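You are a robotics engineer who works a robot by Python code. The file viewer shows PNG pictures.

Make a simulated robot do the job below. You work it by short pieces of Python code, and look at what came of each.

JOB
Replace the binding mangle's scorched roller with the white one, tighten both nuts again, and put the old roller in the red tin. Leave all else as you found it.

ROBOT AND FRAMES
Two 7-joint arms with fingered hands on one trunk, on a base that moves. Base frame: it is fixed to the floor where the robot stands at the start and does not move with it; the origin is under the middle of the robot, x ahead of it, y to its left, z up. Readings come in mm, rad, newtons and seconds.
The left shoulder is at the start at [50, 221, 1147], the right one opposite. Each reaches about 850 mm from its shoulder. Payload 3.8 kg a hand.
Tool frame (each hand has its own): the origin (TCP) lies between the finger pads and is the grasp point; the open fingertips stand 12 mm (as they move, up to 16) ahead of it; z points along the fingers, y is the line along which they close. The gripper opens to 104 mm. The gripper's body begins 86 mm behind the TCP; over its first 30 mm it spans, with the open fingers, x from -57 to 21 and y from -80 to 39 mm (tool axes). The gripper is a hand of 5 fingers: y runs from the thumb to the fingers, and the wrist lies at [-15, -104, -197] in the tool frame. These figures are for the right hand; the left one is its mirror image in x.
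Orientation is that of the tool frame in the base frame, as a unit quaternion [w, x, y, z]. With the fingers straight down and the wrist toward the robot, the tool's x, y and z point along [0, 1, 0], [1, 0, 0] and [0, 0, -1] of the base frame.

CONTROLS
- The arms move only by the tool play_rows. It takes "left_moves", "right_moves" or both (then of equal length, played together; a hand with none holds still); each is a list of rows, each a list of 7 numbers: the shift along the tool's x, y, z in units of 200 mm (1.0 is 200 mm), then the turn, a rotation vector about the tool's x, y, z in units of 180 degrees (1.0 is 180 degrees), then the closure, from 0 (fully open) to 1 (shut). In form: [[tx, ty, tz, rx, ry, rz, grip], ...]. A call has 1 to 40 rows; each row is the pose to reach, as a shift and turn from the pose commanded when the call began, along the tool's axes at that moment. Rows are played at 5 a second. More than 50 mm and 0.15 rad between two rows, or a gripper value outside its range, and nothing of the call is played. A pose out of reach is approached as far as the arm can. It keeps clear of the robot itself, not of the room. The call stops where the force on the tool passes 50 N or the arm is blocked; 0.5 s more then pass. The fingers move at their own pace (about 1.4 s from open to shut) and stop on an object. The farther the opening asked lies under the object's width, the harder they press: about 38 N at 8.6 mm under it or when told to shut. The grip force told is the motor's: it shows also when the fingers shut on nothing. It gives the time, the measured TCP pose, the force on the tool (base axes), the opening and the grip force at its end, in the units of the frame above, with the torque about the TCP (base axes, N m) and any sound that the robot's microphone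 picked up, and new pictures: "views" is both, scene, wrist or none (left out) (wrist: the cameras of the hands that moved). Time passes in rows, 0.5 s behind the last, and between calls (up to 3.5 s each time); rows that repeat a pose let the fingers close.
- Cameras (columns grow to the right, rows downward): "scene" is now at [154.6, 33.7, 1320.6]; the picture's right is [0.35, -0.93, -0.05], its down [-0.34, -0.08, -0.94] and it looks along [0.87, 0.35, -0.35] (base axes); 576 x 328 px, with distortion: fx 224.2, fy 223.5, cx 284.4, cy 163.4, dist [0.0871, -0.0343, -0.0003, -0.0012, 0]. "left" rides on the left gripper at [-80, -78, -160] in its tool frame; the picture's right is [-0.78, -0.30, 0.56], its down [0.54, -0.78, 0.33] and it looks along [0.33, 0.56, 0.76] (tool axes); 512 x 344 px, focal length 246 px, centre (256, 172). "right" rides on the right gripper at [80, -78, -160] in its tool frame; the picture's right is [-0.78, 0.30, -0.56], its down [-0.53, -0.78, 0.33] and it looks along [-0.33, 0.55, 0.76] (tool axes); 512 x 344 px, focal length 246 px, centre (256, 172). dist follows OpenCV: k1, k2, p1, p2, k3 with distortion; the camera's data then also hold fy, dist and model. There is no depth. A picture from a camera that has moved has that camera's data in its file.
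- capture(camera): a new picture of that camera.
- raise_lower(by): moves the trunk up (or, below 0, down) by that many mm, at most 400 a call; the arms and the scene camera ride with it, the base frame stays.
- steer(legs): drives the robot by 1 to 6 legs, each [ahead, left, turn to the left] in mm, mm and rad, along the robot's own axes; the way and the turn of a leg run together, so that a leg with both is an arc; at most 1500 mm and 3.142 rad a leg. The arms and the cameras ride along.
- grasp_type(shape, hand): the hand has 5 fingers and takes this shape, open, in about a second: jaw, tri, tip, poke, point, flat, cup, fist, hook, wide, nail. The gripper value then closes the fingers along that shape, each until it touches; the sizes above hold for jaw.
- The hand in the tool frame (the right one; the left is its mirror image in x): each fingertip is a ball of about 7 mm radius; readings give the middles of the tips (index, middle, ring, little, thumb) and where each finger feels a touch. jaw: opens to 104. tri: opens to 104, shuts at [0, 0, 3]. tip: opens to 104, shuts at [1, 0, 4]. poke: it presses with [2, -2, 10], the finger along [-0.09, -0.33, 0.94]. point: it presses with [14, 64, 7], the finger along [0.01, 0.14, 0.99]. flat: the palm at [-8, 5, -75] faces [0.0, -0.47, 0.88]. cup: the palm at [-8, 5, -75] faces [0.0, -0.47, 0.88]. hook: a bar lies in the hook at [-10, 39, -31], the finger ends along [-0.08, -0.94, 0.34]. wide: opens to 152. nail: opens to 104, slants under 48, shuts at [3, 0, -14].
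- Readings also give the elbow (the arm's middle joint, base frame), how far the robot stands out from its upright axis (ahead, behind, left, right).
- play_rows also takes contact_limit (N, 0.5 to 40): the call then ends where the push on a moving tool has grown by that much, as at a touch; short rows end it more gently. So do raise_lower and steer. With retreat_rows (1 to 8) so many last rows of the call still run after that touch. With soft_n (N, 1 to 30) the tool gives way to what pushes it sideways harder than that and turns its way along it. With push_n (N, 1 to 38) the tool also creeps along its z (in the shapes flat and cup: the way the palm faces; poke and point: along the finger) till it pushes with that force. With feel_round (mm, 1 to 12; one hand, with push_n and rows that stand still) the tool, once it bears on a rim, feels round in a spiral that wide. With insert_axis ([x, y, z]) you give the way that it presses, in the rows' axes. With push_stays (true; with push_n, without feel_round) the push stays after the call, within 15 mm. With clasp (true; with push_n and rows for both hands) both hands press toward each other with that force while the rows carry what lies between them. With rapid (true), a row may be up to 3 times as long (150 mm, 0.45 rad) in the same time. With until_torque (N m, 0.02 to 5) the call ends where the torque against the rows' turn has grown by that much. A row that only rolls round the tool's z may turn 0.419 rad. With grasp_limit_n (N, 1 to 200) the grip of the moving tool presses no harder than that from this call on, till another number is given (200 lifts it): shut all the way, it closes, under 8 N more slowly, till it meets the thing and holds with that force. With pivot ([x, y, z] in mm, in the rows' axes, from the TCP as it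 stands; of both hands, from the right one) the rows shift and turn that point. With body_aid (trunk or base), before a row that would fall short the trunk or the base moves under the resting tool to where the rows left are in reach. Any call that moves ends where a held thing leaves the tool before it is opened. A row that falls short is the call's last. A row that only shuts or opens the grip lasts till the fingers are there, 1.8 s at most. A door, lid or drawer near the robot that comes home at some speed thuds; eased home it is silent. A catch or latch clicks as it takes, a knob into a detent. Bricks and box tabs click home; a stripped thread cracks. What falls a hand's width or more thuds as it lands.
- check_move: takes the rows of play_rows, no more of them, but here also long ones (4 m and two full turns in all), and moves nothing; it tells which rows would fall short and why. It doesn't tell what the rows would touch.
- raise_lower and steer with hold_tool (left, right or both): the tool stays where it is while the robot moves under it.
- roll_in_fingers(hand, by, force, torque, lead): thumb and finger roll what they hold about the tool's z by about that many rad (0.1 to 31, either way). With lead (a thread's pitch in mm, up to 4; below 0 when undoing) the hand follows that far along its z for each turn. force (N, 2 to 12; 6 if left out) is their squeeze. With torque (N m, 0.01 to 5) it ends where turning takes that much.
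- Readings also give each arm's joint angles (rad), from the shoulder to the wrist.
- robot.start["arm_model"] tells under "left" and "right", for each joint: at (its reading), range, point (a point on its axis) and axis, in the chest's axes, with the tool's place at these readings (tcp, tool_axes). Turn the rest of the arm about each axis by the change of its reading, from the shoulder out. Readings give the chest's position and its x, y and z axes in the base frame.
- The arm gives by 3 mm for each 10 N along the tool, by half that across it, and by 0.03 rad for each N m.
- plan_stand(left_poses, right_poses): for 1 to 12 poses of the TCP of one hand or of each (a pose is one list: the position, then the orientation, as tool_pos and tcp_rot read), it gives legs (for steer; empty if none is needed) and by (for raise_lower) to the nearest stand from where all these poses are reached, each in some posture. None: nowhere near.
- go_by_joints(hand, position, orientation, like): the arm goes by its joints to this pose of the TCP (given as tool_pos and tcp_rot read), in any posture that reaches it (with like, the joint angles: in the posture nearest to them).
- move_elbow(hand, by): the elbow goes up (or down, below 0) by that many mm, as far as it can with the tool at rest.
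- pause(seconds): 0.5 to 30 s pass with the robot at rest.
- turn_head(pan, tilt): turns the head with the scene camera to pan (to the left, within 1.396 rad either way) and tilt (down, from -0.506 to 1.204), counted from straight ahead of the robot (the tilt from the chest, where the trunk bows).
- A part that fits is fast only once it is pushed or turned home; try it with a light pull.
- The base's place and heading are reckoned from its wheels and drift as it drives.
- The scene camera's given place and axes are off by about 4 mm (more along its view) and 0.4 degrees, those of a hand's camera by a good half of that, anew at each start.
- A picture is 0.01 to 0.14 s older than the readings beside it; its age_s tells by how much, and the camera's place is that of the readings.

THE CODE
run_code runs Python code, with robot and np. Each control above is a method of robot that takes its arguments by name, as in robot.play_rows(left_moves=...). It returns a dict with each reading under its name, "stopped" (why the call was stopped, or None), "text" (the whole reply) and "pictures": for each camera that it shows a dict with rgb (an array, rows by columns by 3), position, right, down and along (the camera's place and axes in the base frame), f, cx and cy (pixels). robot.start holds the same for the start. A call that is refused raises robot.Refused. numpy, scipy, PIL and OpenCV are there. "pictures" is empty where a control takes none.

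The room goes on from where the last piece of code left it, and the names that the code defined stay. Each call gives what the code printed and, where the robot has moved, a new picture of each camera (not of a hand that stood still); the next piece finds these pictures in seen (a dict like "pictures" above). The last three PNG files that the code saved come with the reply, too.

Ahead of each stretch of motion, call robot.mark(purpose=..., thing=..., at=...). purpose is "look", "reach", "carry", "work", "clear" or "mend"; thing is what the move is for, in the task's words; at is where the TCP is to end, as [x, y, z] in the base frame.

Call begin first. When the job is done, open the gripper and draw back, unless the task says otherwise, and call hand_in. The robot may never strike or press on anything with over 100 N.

Request:
begin()

```text
The code runs in /workdir/runs/start0.
time: 0.0
left_tool_pos: [385.5, 308.5, 1100.8]
left_tcp_rot: [-0.001, 0.706, 0.708, 0.0]
left_wrist_force: [-0.2, -0.4, -0.4]
left_moment: [0.01, 0.01, 0.01]
left_gripper_width: 103.4
left_gripper_force: 0.1
left_shape: jaw
left_fingertips: [[-5.6, 57.5, 2.6], [10.7, 59.1, 4.0], [28.1, 60.3, 0.2], [42.4, 56.9, -18.9], [0.0, -59.2, 1.7]]
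left_joint angles: [0.216, 1.422, 0.55, 2.354, 1.464, -1.641, 0.7]
left_elbow: [77.5, 508.7, 1117.9]
right_tool_pos: [470.1, -128.4, 1049.5]
right_tcp_rot: [0.0, 0.707, 0.707, 0.0]
right_wrist_force: [0.6, 0.3, -0.3]
right_moment: [0.02, -0.02, 0.01]
right_gripper_width: 103.6
right_gripper_force: 0.1
right_shape: jaw
right_fingertips: [[6.6, 57.8, 3.4], [-10.7, 58.5, 4.2], [-28.0, 59.1, -0.3], [-43.1, 56.6, -19.2], [0.0, -58.8, 2.1]]
right_joint angles: [1.784, 0.937, -1.321, 2.183, 1.173, -1.578, 1.204]
right_elbow: [242.4, -441.4, 1168.4]
trunk travel left (down, up): [-225.0, 231.0]
robot x, y, heading: [2.5, -3.3, 0.002]
stands out: [546.0, 316.0, 584.0, 506.0]
chest position: [12.0, 0.2, 1152.0]
chest axes: [[0.99, 0.0, -0.141], [0.0, 1.0, 0.0], [0.141, 0.0, 0.99]]
head pan, tilt: [0.363, 0.225]
at 0 s; pictures: scene, right, left
```

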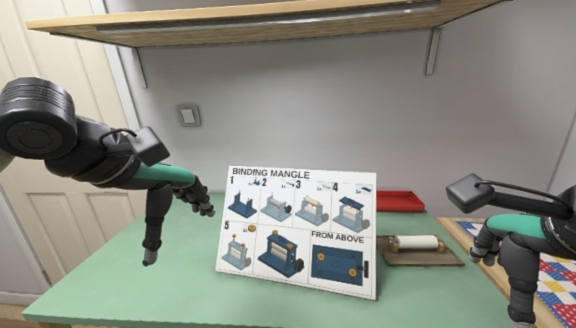

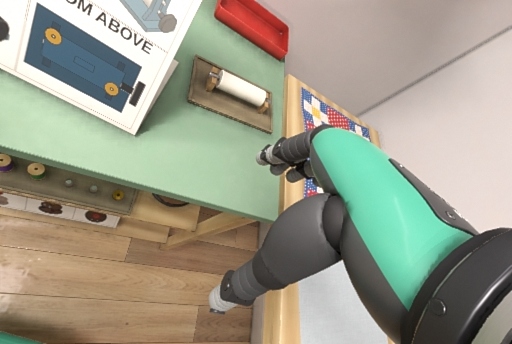

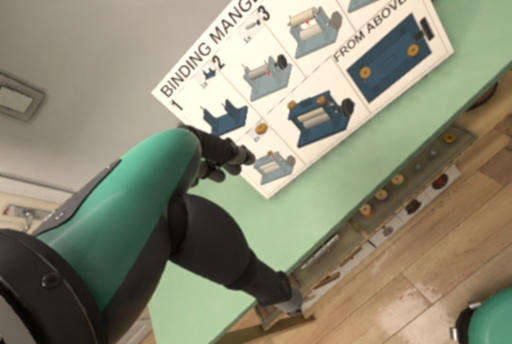

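```python
from PIL import Image
import numpy as np, cv2
print(robot.start.keys())
P=robot.start['pictures']
for k,v in P.items():
    print(k,{a:(b if a!='rgb' else b.shape) for a,b in v.items()})
def save(img,name,box=None,s=3):
    im=Image.fromarray(np.asarray(img).astype(np.uint8))
    if box: im=im.crop(box)
    im=im.resize((int(im.width*s),int(im.height*s)),Image.LANCZOS)
    im.save(name)
save(P['scene']['rgb'],'a.png',(200,150,480,310),5)
save(P['left']['rgb'],'b.png',(140,0,470,210),4)
save(P['right']['rgb'],'c.png',(0,0,330,250),4)
print(robot.start['arm_model'])
```

```text
dict_keys(['stopped', 'text', 'time', 'left_tool_pos', 'left_tcp_rot', 'left_wrist_force', 'left_moment', 'left_gripper_width', 'left_gripper_force', 'left_shape', 'left_fingertips', 'left_joint angles', 'left_elbow', 'right_tool_pos', 'right_tcp_rot', 'right_wrist_force', 'right_moment', 'right_gripper_width', 'right_gripper_force', 'right_shape', 'right_fingertips', 'right_joint angles', 'right_elbow', 'trunk travel left (down, up)', 'robot x, y, heading', 'stands out', 'chest position', 'chest axes', 'head pan, tilt', 'pictures', 'arm_model'])
scene {'position': array([ 154.6,   33.7, 1320.6]), 'right': array([ 0.3523, -0.9345, -0.0501]), 'down': array([-0.3445, -0.0797, -0.9354]), 'along': array([ 0.8702,  0.3468, -0.35  ]), 'f': 224.2, 'cx': 284.4, 'cy': 163.4, 'fy': 223.5, 'dist': array([ 0.0871, -0.0343, -0.0003, -0.0012,  0.    ]), 'model': 'radial', 'age_s': 0.042, 'rgb': (328, 576, 3)}
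right {'position': array([ 391.6,  -48.1, 1209.8]), 'right': array([ 0.2949, -0.7771,  0.556 ]), 'down': array([-0.7779, -0.5332, -0.3326]), 'along': array([ 0.5549, -0.3344, -0.7617]), 'f': 246.0, 'cx': 256.0, 'cy': 172.0, 'age_s': 0.035, 'rgb': (344, 512, 3)}
left {'position': array([ 307.9,  228.9, 1261.9]), 'right': array([-0.298 , -0.7749, -0.5574]), 'down': array([-0.7763,  0.5366, -0.3308]), 'along': array([ 0.5554,  0.3342, -0.7614]), 'f': 246.0, 'cx': 256.0, 'cy': 172.0, 'age_s': 0.051, 'rgb': (344, 512, 3)}
{'left': {'at': [0.2159, 1.42192, 0.55013, 2.35427, 1.46381, -1.64043, 0.70005], 'range': [[-1.15192, 2.96706], [-0.40143, 2.56563], [-2.56563, 2.56563], [0.03491, 2.51327], [-2.86234, 2.86234], [-2.00713, 2.00713], [-3.00197, 3.00197]], 'point': [[39.7, 152.0, 0.2], [39.7, 221.0, 0.2], [42.5, 307.7, -12.4], [70.4, 512.1, -21.7], [137.4, 467.0, 51.5], [246.5, 323.6, 182.9], [285.4, 323.6, 144.1]], 'axis': [[0.0, -1.0, 0.0], [0.9767, 0.0, 0.2144], [-0.0318, -0.9889, 0.1448], [0.6914, -0.1264, -0.7114], [-0.4889, 0.6431, -0.5894], [-0.455, -0.7645, -0.4566], [-0.7084, 0.0001, 0.7058]], 'slides': [False, False, False, False, False, False, False], 'tcp': [377.7, 308.6, 2.4], 'tool_axes': [[0.0004, 1.0, 0.0003], [0.99, -0.0004, 0.141], [0.141, 0.0002, -0.99]]}, 'right': {'at': [1.78285, 0.93742, -1.32191, 2.18393, 1.17216, -1.57795, 1.20375], 'range': [[-1.15192, 2.96706], [-0.40143, 2.56563], [-2.56563, 2.56563], [0.03491, 2.51327], [-2.86234, 2.86234], [-2.00713, 2.00713], [-3.00197, 3.00197]], 'point': [[39.7, -152.1, 0.2], [39.7, -221.2, 0.2], [90.4, -291.8, 11.1], [229.8, -439.6, 48.6], [282.0, -351.4, 85.8], [337.6, -143.3, 143.7], [376.5, -143.3, 104.9]], 'axis': [[0.0, -1.0, 0.0], [0.2107, 0.0, -0.9775], [0.5786, -0.806, 0.1247], [-0.3983, -0.1458, 0.9056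], [0.249, 0.933, 0.2598], [0.659, -0.3598, 0.6605], [0.708, 0.0001, -0.7062]], 'slides': [False, False, False, False, False, False, False], 'tcp': [468.7, -128.2, -36.9], 'tool_axes': [[0.0006, 1.0, 0.0007], [0.9901, -0.0007, 0.1404], [0.1404, 0.0006, -0.9901]]}}
at 0 s; pictures: a.png, b.png, c.png
```

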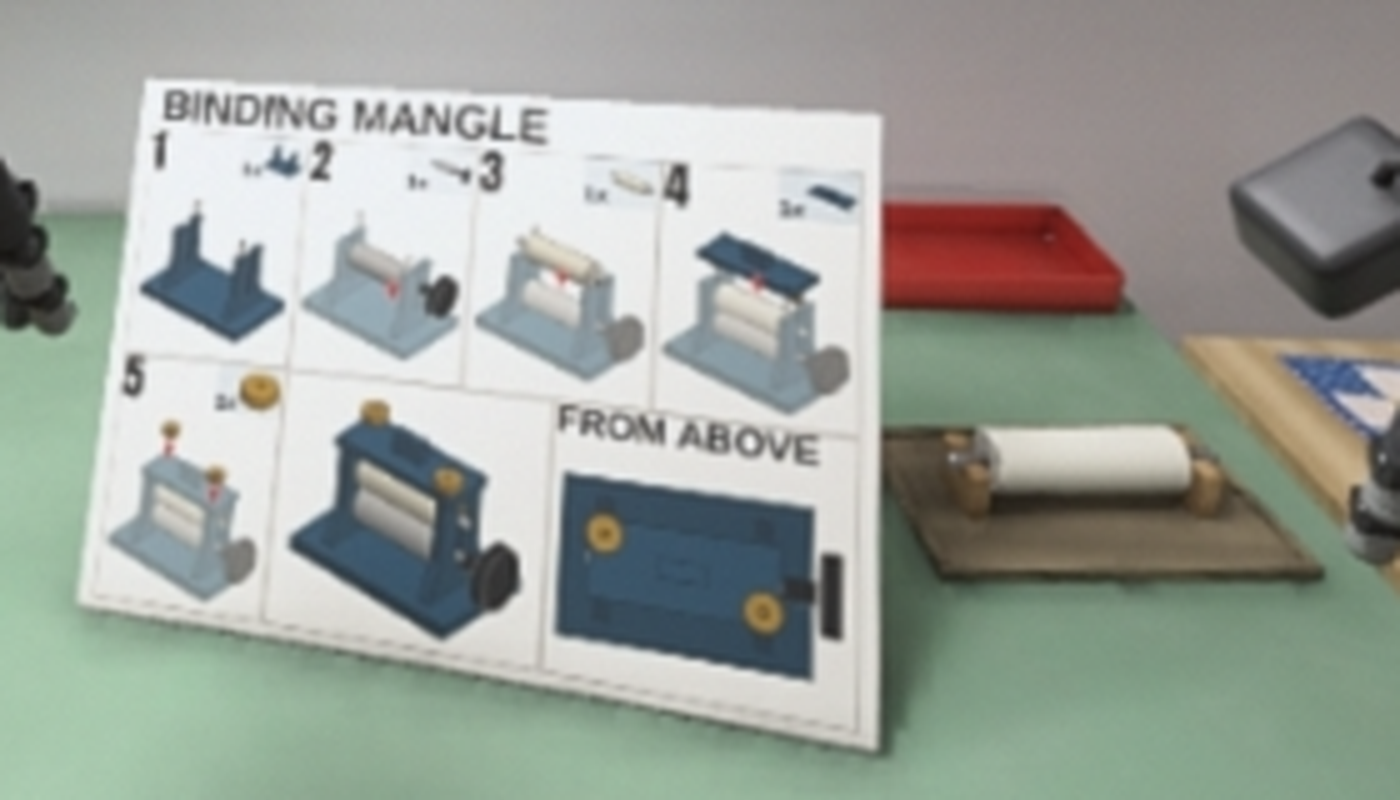

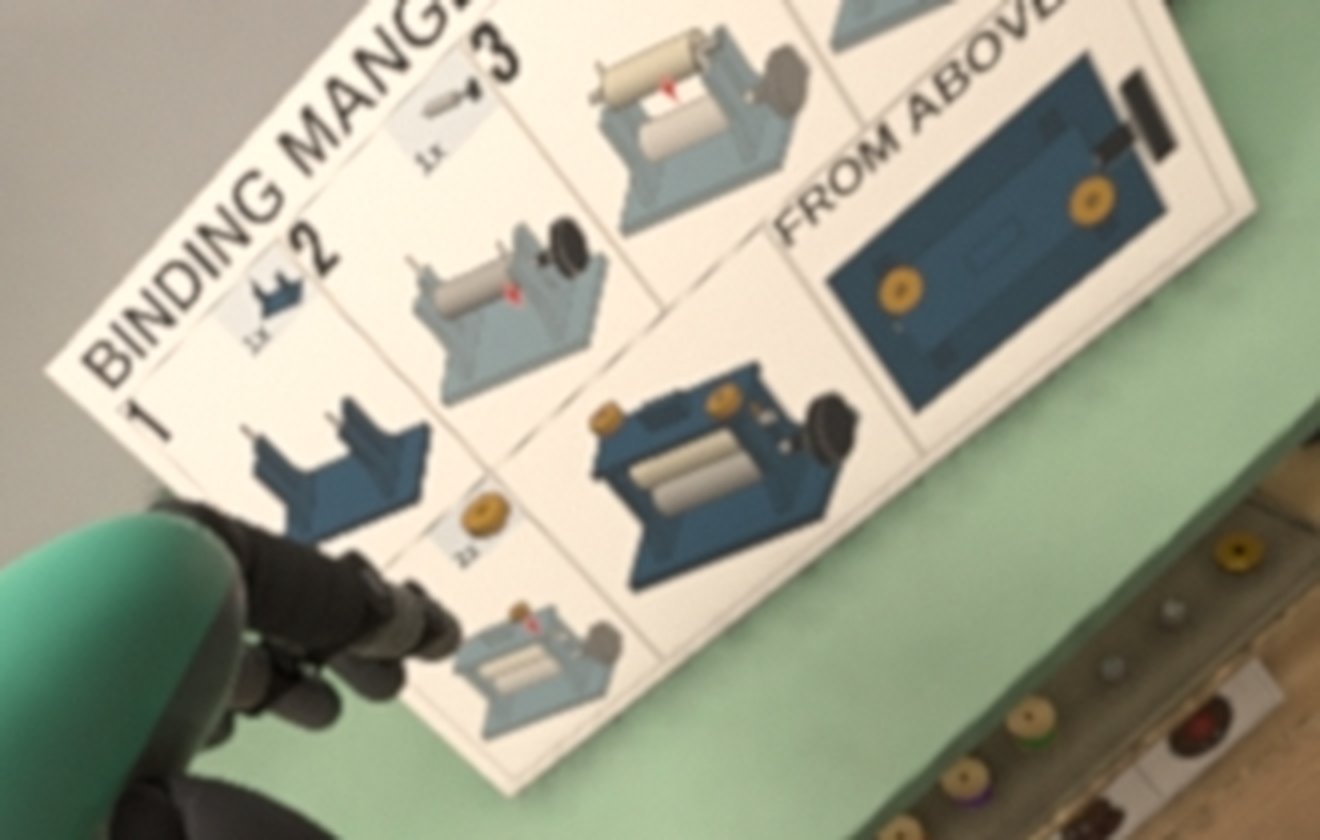

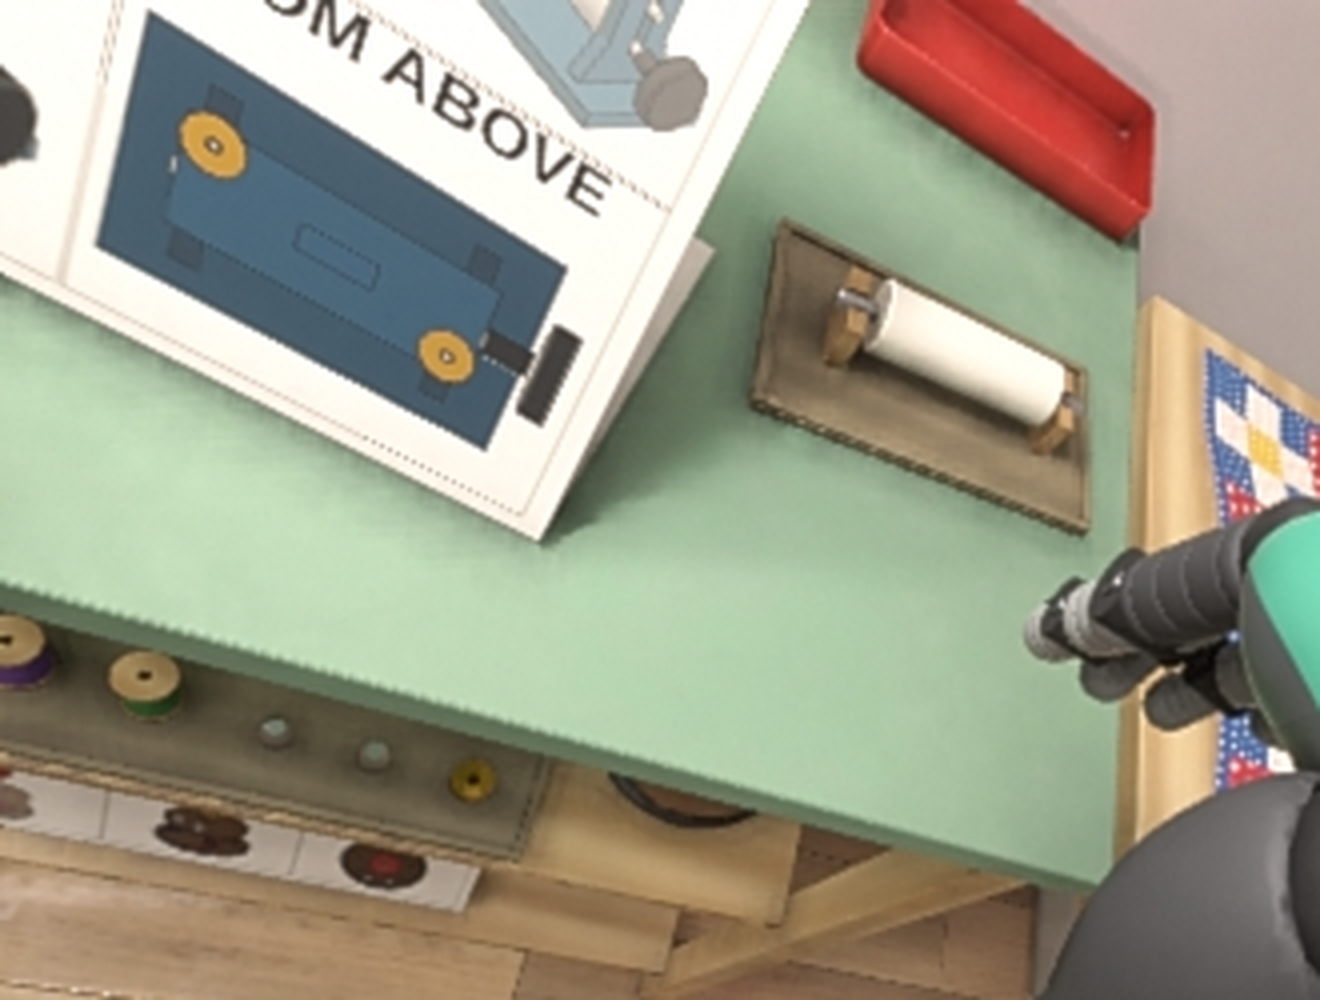

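```python
from scipy.spatial.transform import Rotation as Rot
def ray(c,u,v):
    if 'dist' in c and c.get('dist') is not None:
        K=np.array([[c['f'],0,c['cx']],[0,c.get('fy',c['f']),c['cy']],[0,0,1]])
        p=cv2.undistortPointsIter(np.array([[[u,v]]],float),K,np.array(c['dist'],float),None,None,(3,100,1e-9))[0,0]
    else:
        p=((u-c['cx'])/c['f'],(v-c['cy'])/c['f'])
    d=p[0]*np.array(c['right'])+p[1]*np.array(c['down'])+np.array(c['along'])
    return np.array(c['position'],float),d/np.linalg.norm(d)
def proj(c,X):
    X=np.atleast_2d(np.array(X,float))-np.array(c['position'])
    x=X@np.array(c['right']);y=X@np.array(c['down']);z=X@np.array(c['along'])
    x=x/z;y=y/z
    if 'dist' in c and c.get('dist') is not None:
        k1,k2,p1,p2,k3=c['dist'];r2=x*x+y*y;k=1+k1*r2+k2*r2*r2+k3*r2**3
        x,y=x*k+2*p1*x*y+p2*(r2+2*x*x),y*k+p1*(r2+2*y*y)+2*p2*x*y
    return np.stack([c['cx']+c['f']*x,c['cy']+c.get('fy',c['f'])*y],1)
def tri(*obs):
    A=np.zeros((3,3));b=np.zeros(3);L=[]
    for c,u,v in obs:
        o,d=ray(c,u,v);M=np.eye(3)-np.outer(d,d);A+=M;b+=M@o;L.append((o,M))
    X=np.linalg.solve(A,b)
    return X.round(1),[round(float(np.linalg.norm(M@(X-o))),1) for o,M in L]
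def onz(c,u,v,z):
    o,d=ray(c,u,v);return (o+d*(z-o[2])/d[2]).round(1)
S0,R0,L0=P['scene'],P['right'],P['left']
print('card BR',tri((S0,376,299.6),(R0,135,135.5),(L0,454,51)))
print('card BL',tri((S0,215.6,270.6),(L0,267.7,199)))
print('card TL',tri((S0,229.2,165.8),(L0,151,92.5)))
print('tray FR',tri((S0,464.6,265),(R0,271.7,132.5)))
print('tray FL',tri((S0,388.4,265.4),(R0,188.2,101.5)))
print('tin FR top',tri((S0,424.5,205.5),(R0,283,54)))
```

```text
card BR (array([596.3,  -1.6, 822.9]), [5.3, 3.5, 3.3])
card BL (array([561.2, 428.6, 801.5]), [1.6, 1.6])
card TL (array([ 710.6,  441.9, 1077.5]), [4.3, 4.3])
tray FR (array([ 877.9, -259.7,  740.7]), [3.6, 3.6])
tray FL (array([729.3, -35.4, 807.8]), [4.4, 4.4])
tin FR top (array([ 874.3, -131.6,  934.7]), [2.8, 2.8])
at 0 s; pictures: none, as the robot has not moved
```

```python
robot.mark(purpose="look",thing="binding mangle",at=[470,-128,1050])
r=robot.turn_head(pan=-0.6,tilt=0.45)
S1=r['pictures']['scene']
print(r['text'])
save(S1['rgb'],'a.png',None,2.5)
```

```text
time: 1.6
left_tool_pos: [385.5, 308.5, 1100.8]
left_tcp_rot: [-0.001, 0.706, 0.708, 0.0]
left_wrist_force: [-0.4, 0.9, -0.5]
left_moment: [0.01, 0.0, -0.01]
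left_gripper_width: 103.4
left_gripper_force: 0.1
left_shape: jaw
left_fingertips: [[-5.6, 57.5, 2.6], [10.7, 59.1, 4.0], [28.1, 60.3, 0.2], [42.4, 56.9, -18.9], [0.0, -59.2, 1.7]]
left_joint angles: [0.216, 1.422, 0.55, 2.354, 1.464, -1.641, 0.7]
left_elbow: [77.5, 508.7, 1117.9]
right_tool_pos: [470.0, -128.4, 1049.5]
right_tcp_rot: [0.0, 0.707, 0.707, 0.0]
right_wrist_force: [0.5, 0.2, -0.8]
right_moment: [-0.02, 0.02, 0.02]
right_gripper_width: 103.6
right_gripper_force: 0.0
right_shape: jaw
right_fingertips: [[6.6, 57.8, 3.4], [-10.7, 58.5, 4.2], [-28.0, 59.1, -0.3], [-43.1, 56.6, -19.2], [0.0, -58.8, 2.1]]
right_joint angles: [1.784, 0.937, -1.321, 2.183, 1.173, -1.578, 1.204]
right_elbow: [242.4, -441.4, 1168.4]
trunk travel left (down, up): [-225.0, 231.0]
robot x, y, heading: [2.5, -3.3, 0.002]
stands out: [546.0, 316.0, 584.0, 506.0]
chest position: [12.0, 0.2, 1152.0]
chest axes: [[0.99, 0.0, -0.141], [0.0, 1.0, 0.0], [0.141, 0.0, 0.99]]
head pan, tilt: [-0.599, 0.452]
at 2 s; pictures: scene, a.png
```

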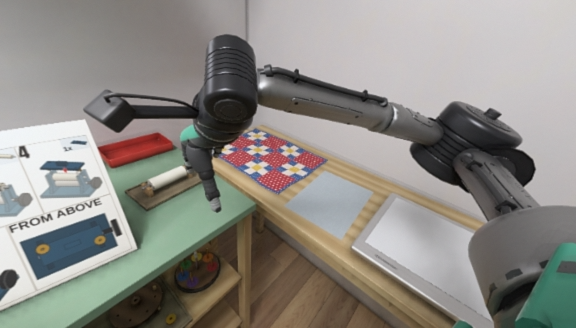

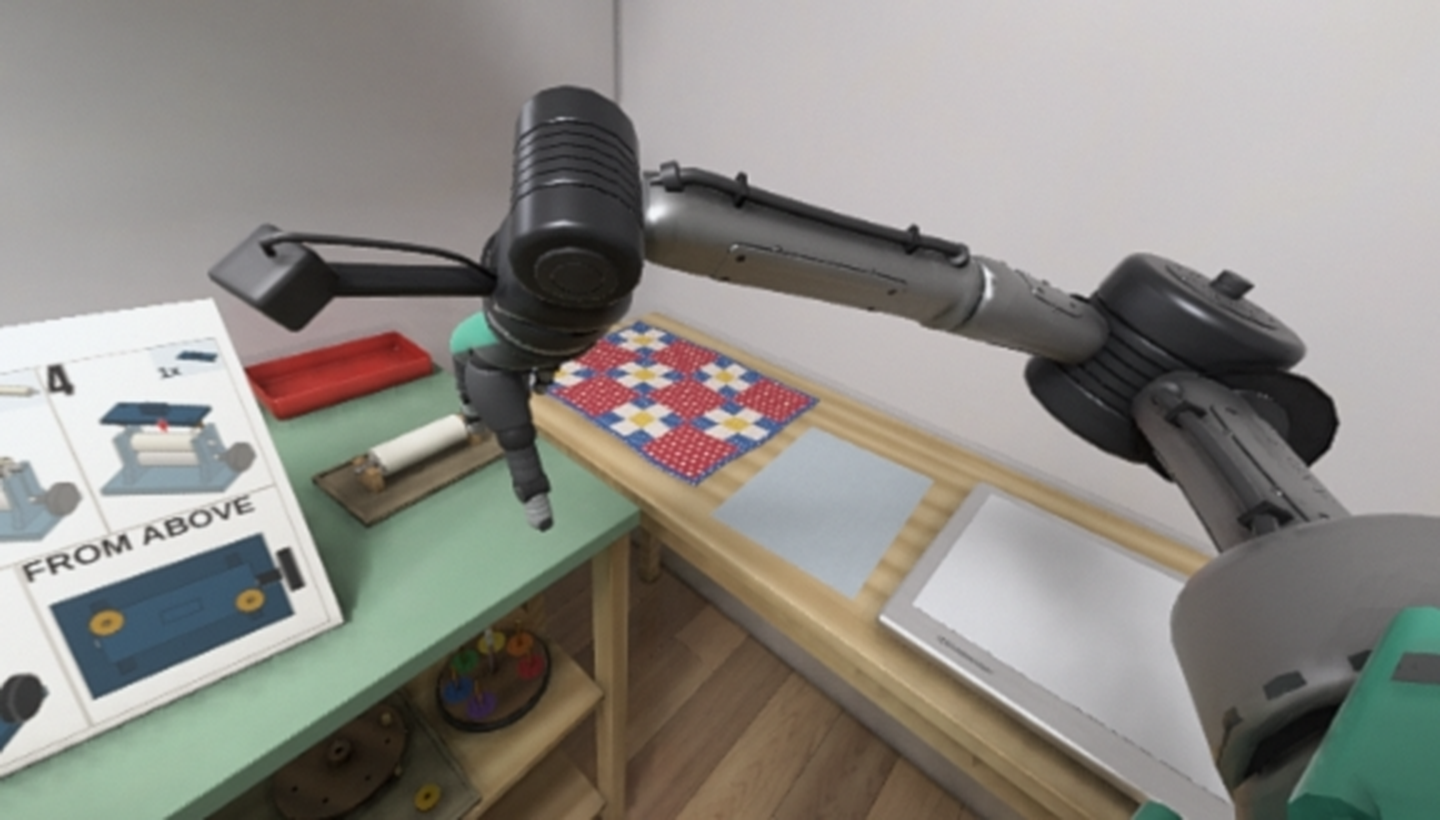

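```python
print({a:b for a,b in S1.items() if a!='rgb'})
print('card BR',tri((S1,137,249),(S0,376,299.6),(R0,135,135.5),(L0,454,51)))
r=robot.turn_head(pan=0.9,tilt=0.55)
S2=r['pictures']['scene']
save(S2['rgb'],'a.png',None,2.5)
```

```text
{'position': array([ 140.1,  -52.4, 1301.2]), 'right': array([-0.5584, -0.8258,  0.0796]), 'down': array([-0.4839,  0.2463, -0.8397]), 'along': array([ 0.6738, -0.5074, -0.5371]), 'f': 224.2, 'cx': 284.4, 'cy': 163.4, 'fy': 223.5, 'dist': array([ 0.0871, -0.0343, -0.0003, -0.0012,  0.    ]), 'model': 'radial', 'age_s': 0.051}
card BR (array([5.943e+02, 1.000e-01, 8.244e+02]), [4.7, 5.9, 2.7, 4.2])
at 4 s; pictures: scene, a.png
```

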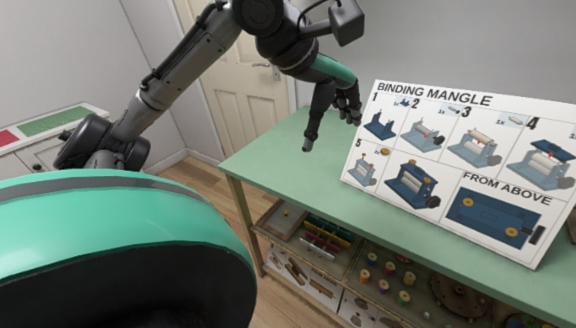

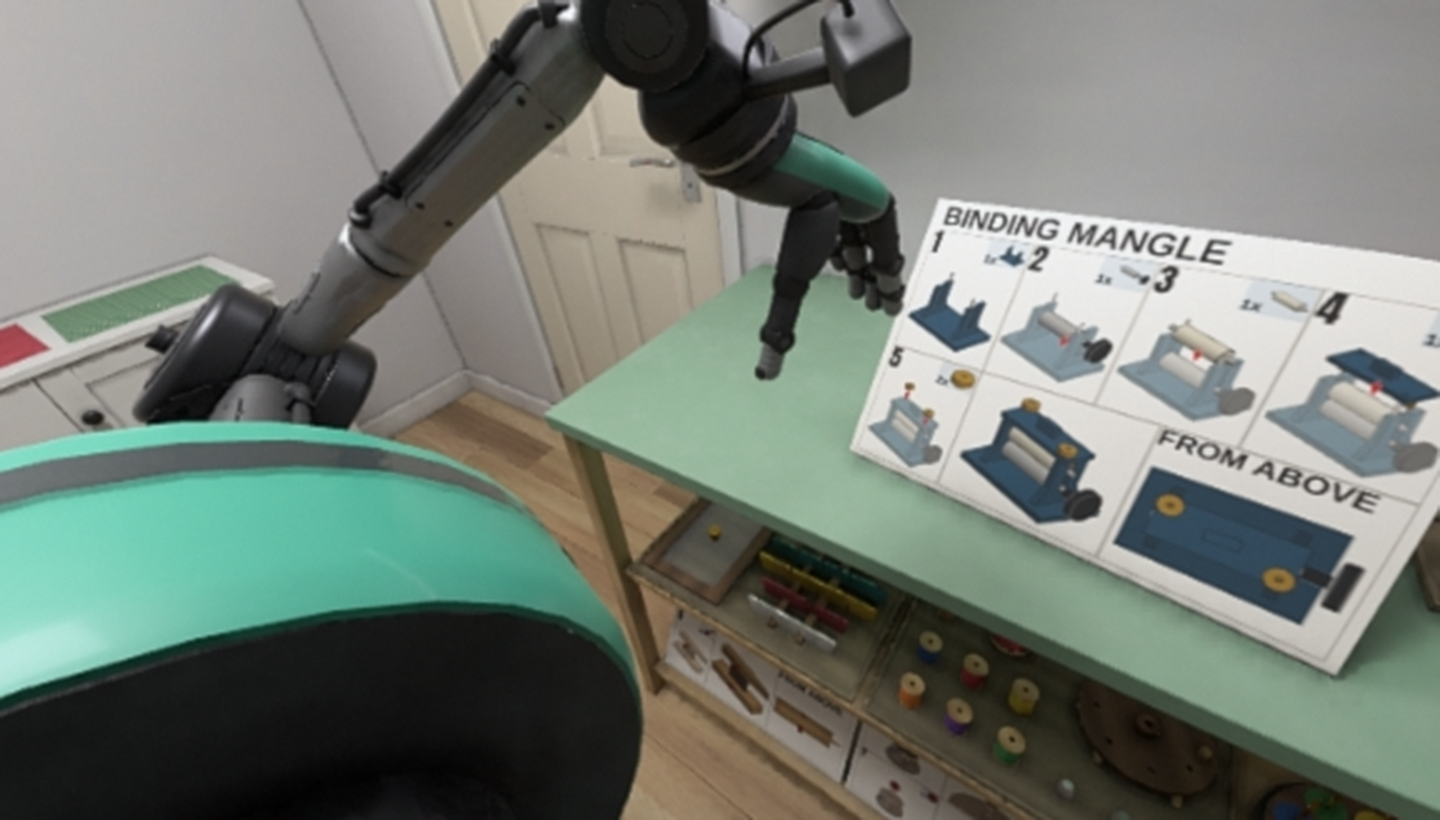

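```python
print('card BR',tri((S1,137,249),(S0,376,299.6),(R0,135,135.5),(L0,454,51),(S2,534.8,269.5)))
print('card BL',tri((S0,215.6,270.6),(L0,267.7,199),(S2,340,180)))
print('card TL',tri((S0,229.2,165.8),(L0,151,92.5),(S2,375.5,79.5)))
print('card TR',tri((S0,376.4,173),(S1,84.5,119.5)))
for z in (800,820,840):
    print(z)
    print(' table FR',onz(S1,256,205,z),onz(R0,277,222,z))
    print(' table FL',onz(S2,218.5,165.5,z),onz(S0,22,316,z))
    print(' table BL',onz(S2,305,106,z))
    print(' card BR',onz(S0,376,299.6,z),onz(R0,135,135.5,z),onz(L0,454,51,z),onz(S1,137,249,z),onz(S2,534.8,269.5,z))
    print(' card BL',onz(S0,215.6,270.6,z),onz(L0,267.7,199,z),onz(S2,340,180,z))
    print(' prop',onz(R0,178.5,63,z))
    print(' tray FL',onz(S0,388.4,265.4,z),onz(R0,188.2,101.5,z),onz(S1,146.5,210.5,z))
    print(' tray FR',onz(S0,464.6,265,z),onz(R0,271.7,132.5,z))
    print(' tin FR',onz(S0,424,212,z),onz(R0,281,60,z),onz(S1,174,149,z))
```

```text
card BR (array([593.5,  -1.5, 824.8]), [6.0, 4.5, 4.0, 4.6, 6.6])
card BL (array([561.9, 426.5, 801.6]), [3.4, 1.3, 4.1])
card TL (array([ 716.8,  443.7, 1074.2]), [4.5, 5.0, 3.8])
card TR (array([ 694.8,   14.2, 1099.8]), [1.0, 1.0])
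800
 table FR [ 606.9 -307.5  800. ] [ 612.8 -315.   800. ]
 table FL [313.  808.3 800. ] [302.1 803.1 800. ]
 table BL [909.2 958.8 800. ]
 card BR [610.3  -5.9 800. ] [609.9   4.7 800. ] [615.5 -15.2 800. ] [614.    6.8 800. ] [616.7 -12.  800. ]
 card BL [560.9 430.4 800. ] [563.5 428.5 800. ] [564.7 423.6 800. ]
 prop [810.3  28.  800. ]
 tray FL [733.6 -39.4 800. ] [739.9 -31.8 800. ] [741.6 -28.9 800. ]
 tray FR [ 803.3 -232.9  800. ] [ 817.1 -229.8  800. ]
 tin FR [1064.6 -179.   800. ] [1086.5 -174.4  800. ] [1074.1 -171.8  800. ]
820
 table FR [ 588.3 -297.3  820. ] [ 602.  -301.9  820. ]
 table FL [305.1 778.5 820. ] [296.4 773.5 820. ]
 table BL [877.3 922.9 820. ]
 card BR [592.8  -4.3 820. ] [599.3   2.1 820. ] [602.1  -4.6 820. ] [595.1   4.4 820. ] [596.6  -8.7 820. ]
 card BL [545.3 415.1 820. ] [552.4 419.9 820. ] [546.7 409.4 820. ]
 prop [789.9  24.3 820. ]
 tray FL [711.3 -36.6 820. ] [722.9 -32.6 820. ] [717.6 -29.8 820. ]
 tray FR [ 778.4 -222.7  820. ] [ 796.4 -221.   820. ]
 tin FR [1029.7 -170.9  820. ] [1052.6 -168.2  820. ] [1036.9 -167.   820. ]
840
 table FR [ 569.6 -287.1  840. ] [ 591.2 -288.9  840. ]
 table FL [297.3 748.7 840. ] [290.8 743.9 840. ]
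 table BL [845.4 887.  840. ]
 card BR [575.3  -2.8 840. ] [ 5.886e+02 -5.000e-01  8.400e+02] [588.8   6.  840. ] [576.2   2.1 840. ] [576.5  -5.3 840. ]
 card BL [529.6 399.9 840. ] [541.3 411.3 840. ] [528.7 395.2 840. ]
 prop [769.4  20.6 840. ]
 tray FL [689.1 -33.8 840. ] [705.9 -33.4 840. ] [693.6 -30.8 840. ]
 tray FR [ 753.5 -212.4  840. ] [ 775.6 -212.1  840. ]
 tin FR [ 994.7 -162.7  840. ] [1018.7 -162.   840. ] [ 999.6 -162.3  840. ]
at 4 s; pictures: none, as the robot has not moved
```

```python
save(S0['rgb'],'a.png',None,2.5)
def onplane(c,u,v,p0,n):
    o,d=ray(c,u,v);n=np.array(n,float);return (o+d*((np.array(p0)-o)@n)/(d@n)).round(1)
th=np.radians(15);nT=np.array([np.cos(th),np.sin(th),0]);tT=np.array([-np.sin(th),np.cos(th),0])
print('table back',onz(S0,215,192,800),onz(S0,425,197,800))
for px in [(145,46),(430,29),(143,88),(428,75)]:
    print(px,onplane(S0,*px,[909,959,800],nT))
for px in [(27,24),(110,13),(300,3)]:
    print(px,onz(S0,*px,1480))
```

```text
table back [980.  749.4 800. ] [1195.6 -203.4  800. ]
(145, 46) [ 923.7  904.3 1460.1]
(430, 29) [1198.1 -119.8 1448.2]
(143, 88) [ 909.1  958.6 1306. ]
(428, 75) [1203.3 -139.5 1300.1]
(27, 24) [ 584.1  908.9 1480. ]
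(110, 13) [ 620.8  643.6 1480. ]
(300, 3) [ 766.   216.5 1480. ]
at 4 s; pictures: a.png
```

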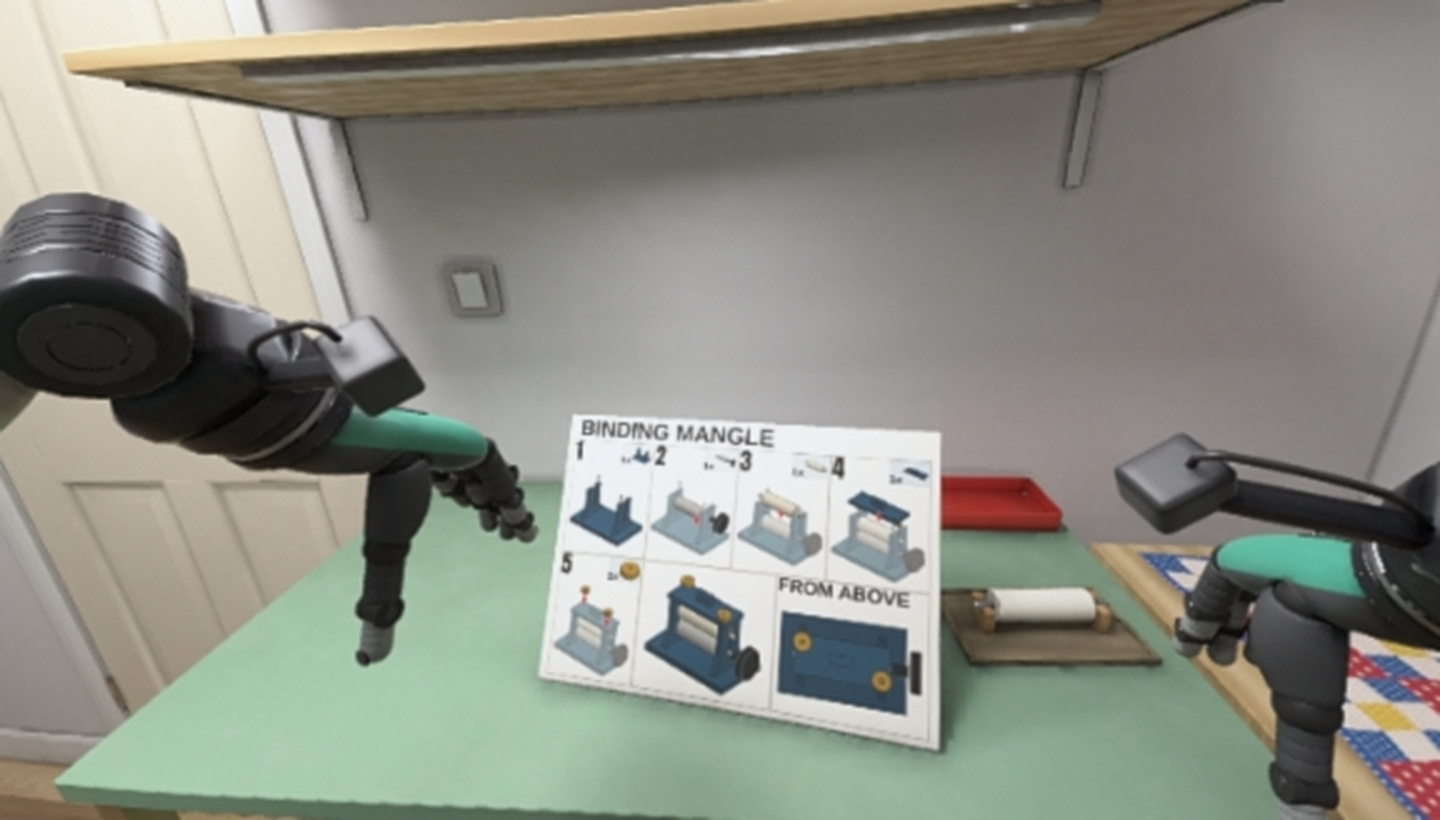

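```python
robot.mark(purpose="look",thing="binding mangle behind the card",at=[470,-128,1270])
r=robot.raise_lower(by=220)
print(r['text'])
r=robot.turn_head(pan=0.25,tilt=0.6)
S3=r['pictures']['scene']
print({a:b for a,b in S3.items() if a!='rgb'})
save(S3['rgb'],'a.png',None,2.5)
```

```text
time: 6.8
left_tool_pos: [386.7, 309.2, 1320.2]
left_tcp_rot: [0.001, 0.707, 0.707, 0.002]
left_wrist_force: [-0.3, 0.0, 0.1]
left_moment: [0.0, 0.01, 0.0]
left_gripper_width: 103.4
left_gripper_force: 0.2
left_shape: jaw
left_fingertips: [[-5.6, 57.5, 2.6], [10.7, 59.1, 4.0], [28.1, 60.3, 0.2], [42.4, 56.9, -18.9], [0.0, -59.2, 1.7]]
left_joint angles: [0.291, 1.703, 0.152, 2.25, 1.534, -1.332, 0.716]
left_elbow: [26.9, 509.2, 1425.1]
right_tool_pos: [471.4, -128.6, 1267.9]
right_tcp_rot: [0.002, 0.707, 0.707, 0.002]
right_wrist_force: [0.1, -0.4, 0.2]
right_moment: [0.01, 0.02, -0.01]
right_gripper_width: 103.6
right_gripper_force: 0.0
right_shape: jaw
right_fingertips: [[6.6, 57.8, 3.4], [-10.7, 58.5, 4.2], [-28.0, 59.1, -0.3], [-43.1, 56.6, -19.2], [0.0, -58.8, 2.1]]
right_joint angles: [1.229, 0.754, -0.911, 2.049, 0.92, -1.747, 0.995]
right_elbow: [232.5, -403.6, 1316.7]
trunk travel left (down, up): [-445.0, 11.0]
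robot x, y, heading: [2.5, -3.3, 0.002]
stands out: [546.0, 316.0, 582.0, 479.0]
chest position: [-30.1, 0.4, 1373.3]
chest axes: [[1.0, 0.0, -0.0012], [0.0, 1.0, -0.0002], [0.0012, 0.0002, 1.0]]
head pan, tilt: [0.899, 0.55]
{'position': array([  87.2,   22.3, 1525.6]), 'right': array([ 2.488e-01, -9.686e-01, -2.000e-04]), 'down': array([-0.548 , -0.1406, -0.8246]), 'along': array([ 0.7986,  0.2053, -0.5658]), 'f': 224.2, 'cx': 284.4, 'cy': 163.4, 'fy': 223.5, 'dist': array([ 0.0871, -0.0343, -0.0003, -0.0012,  0.    ]), 'model': 'radial', 'age_s': 0.025}
at 8 s; pictures: scene, right, left, a.png
```

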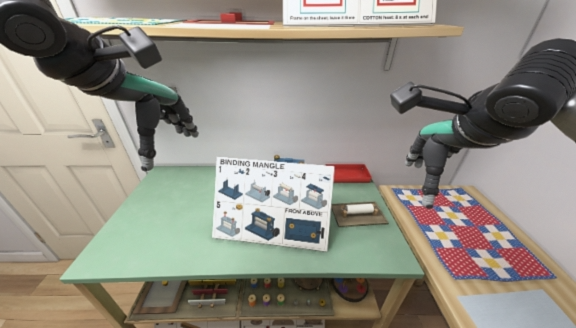

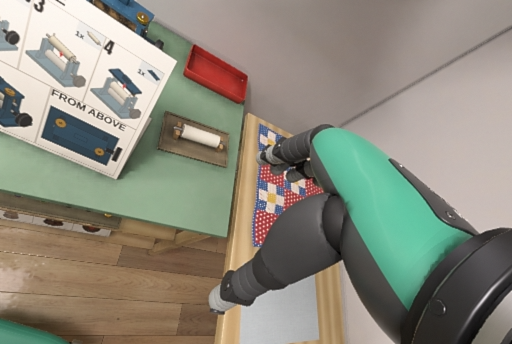

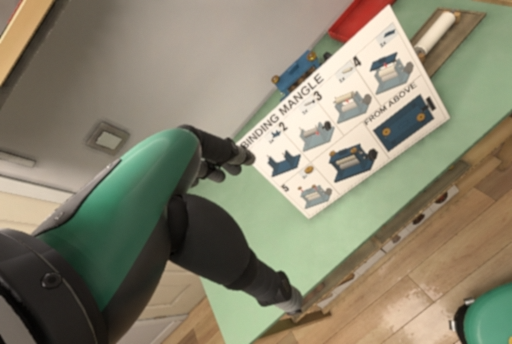

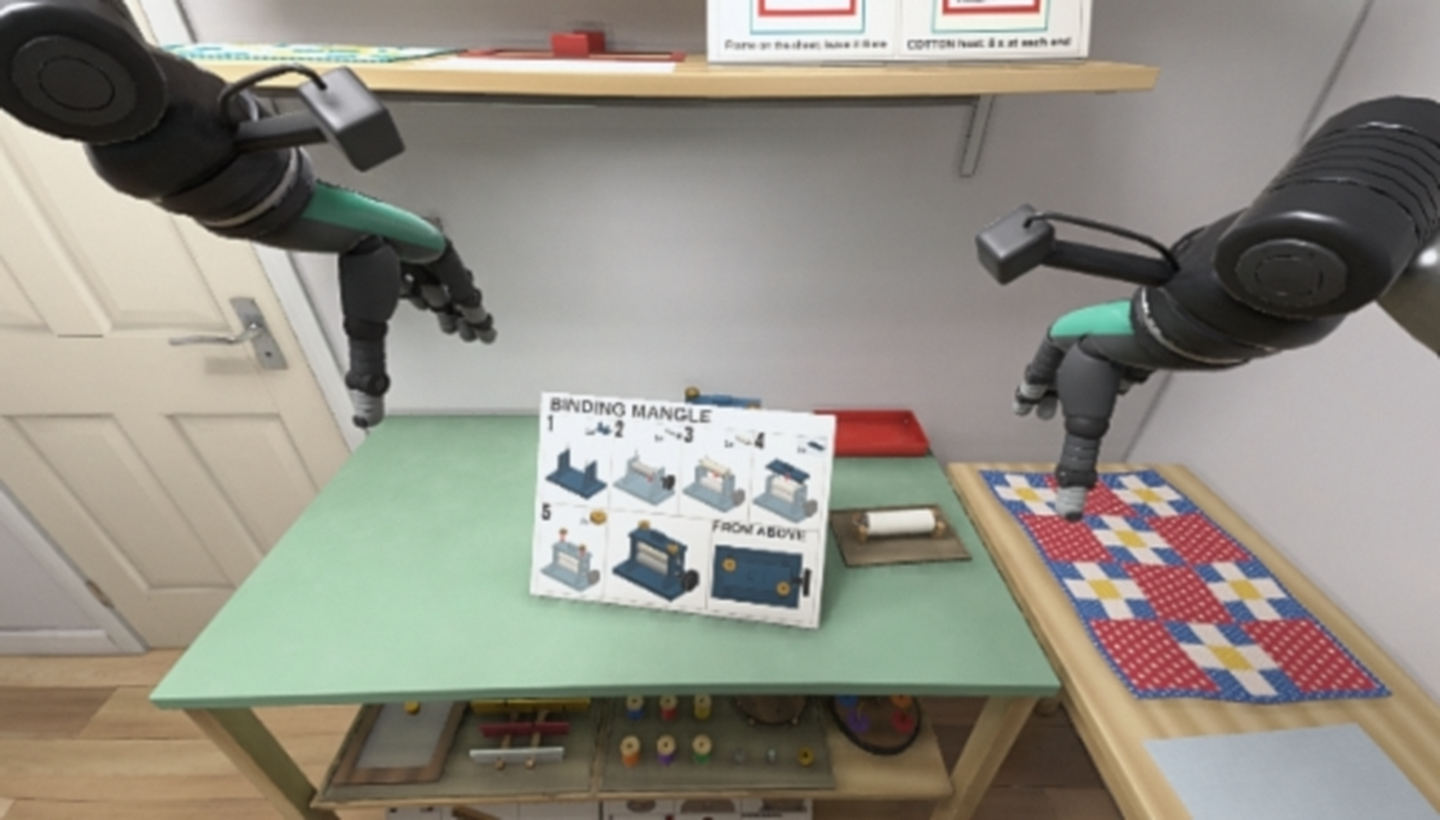

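```python
R3,L3=seen['right'],seen['left']
print(R3['position'],L3['position'])
save(R3['rgb'],'a.png',(70,0,270,190),6)
save(L3['rgb'],'b.png',(240,0,400,120),8)
save(S3['rgb'],'c.png',(250,140,400,240),8)
```

```text
[ 390.3  -49.  1428.5] [ 306.7  228.3 1481. ]
at 8 s; pictures: a.png, b.png, c.png
```

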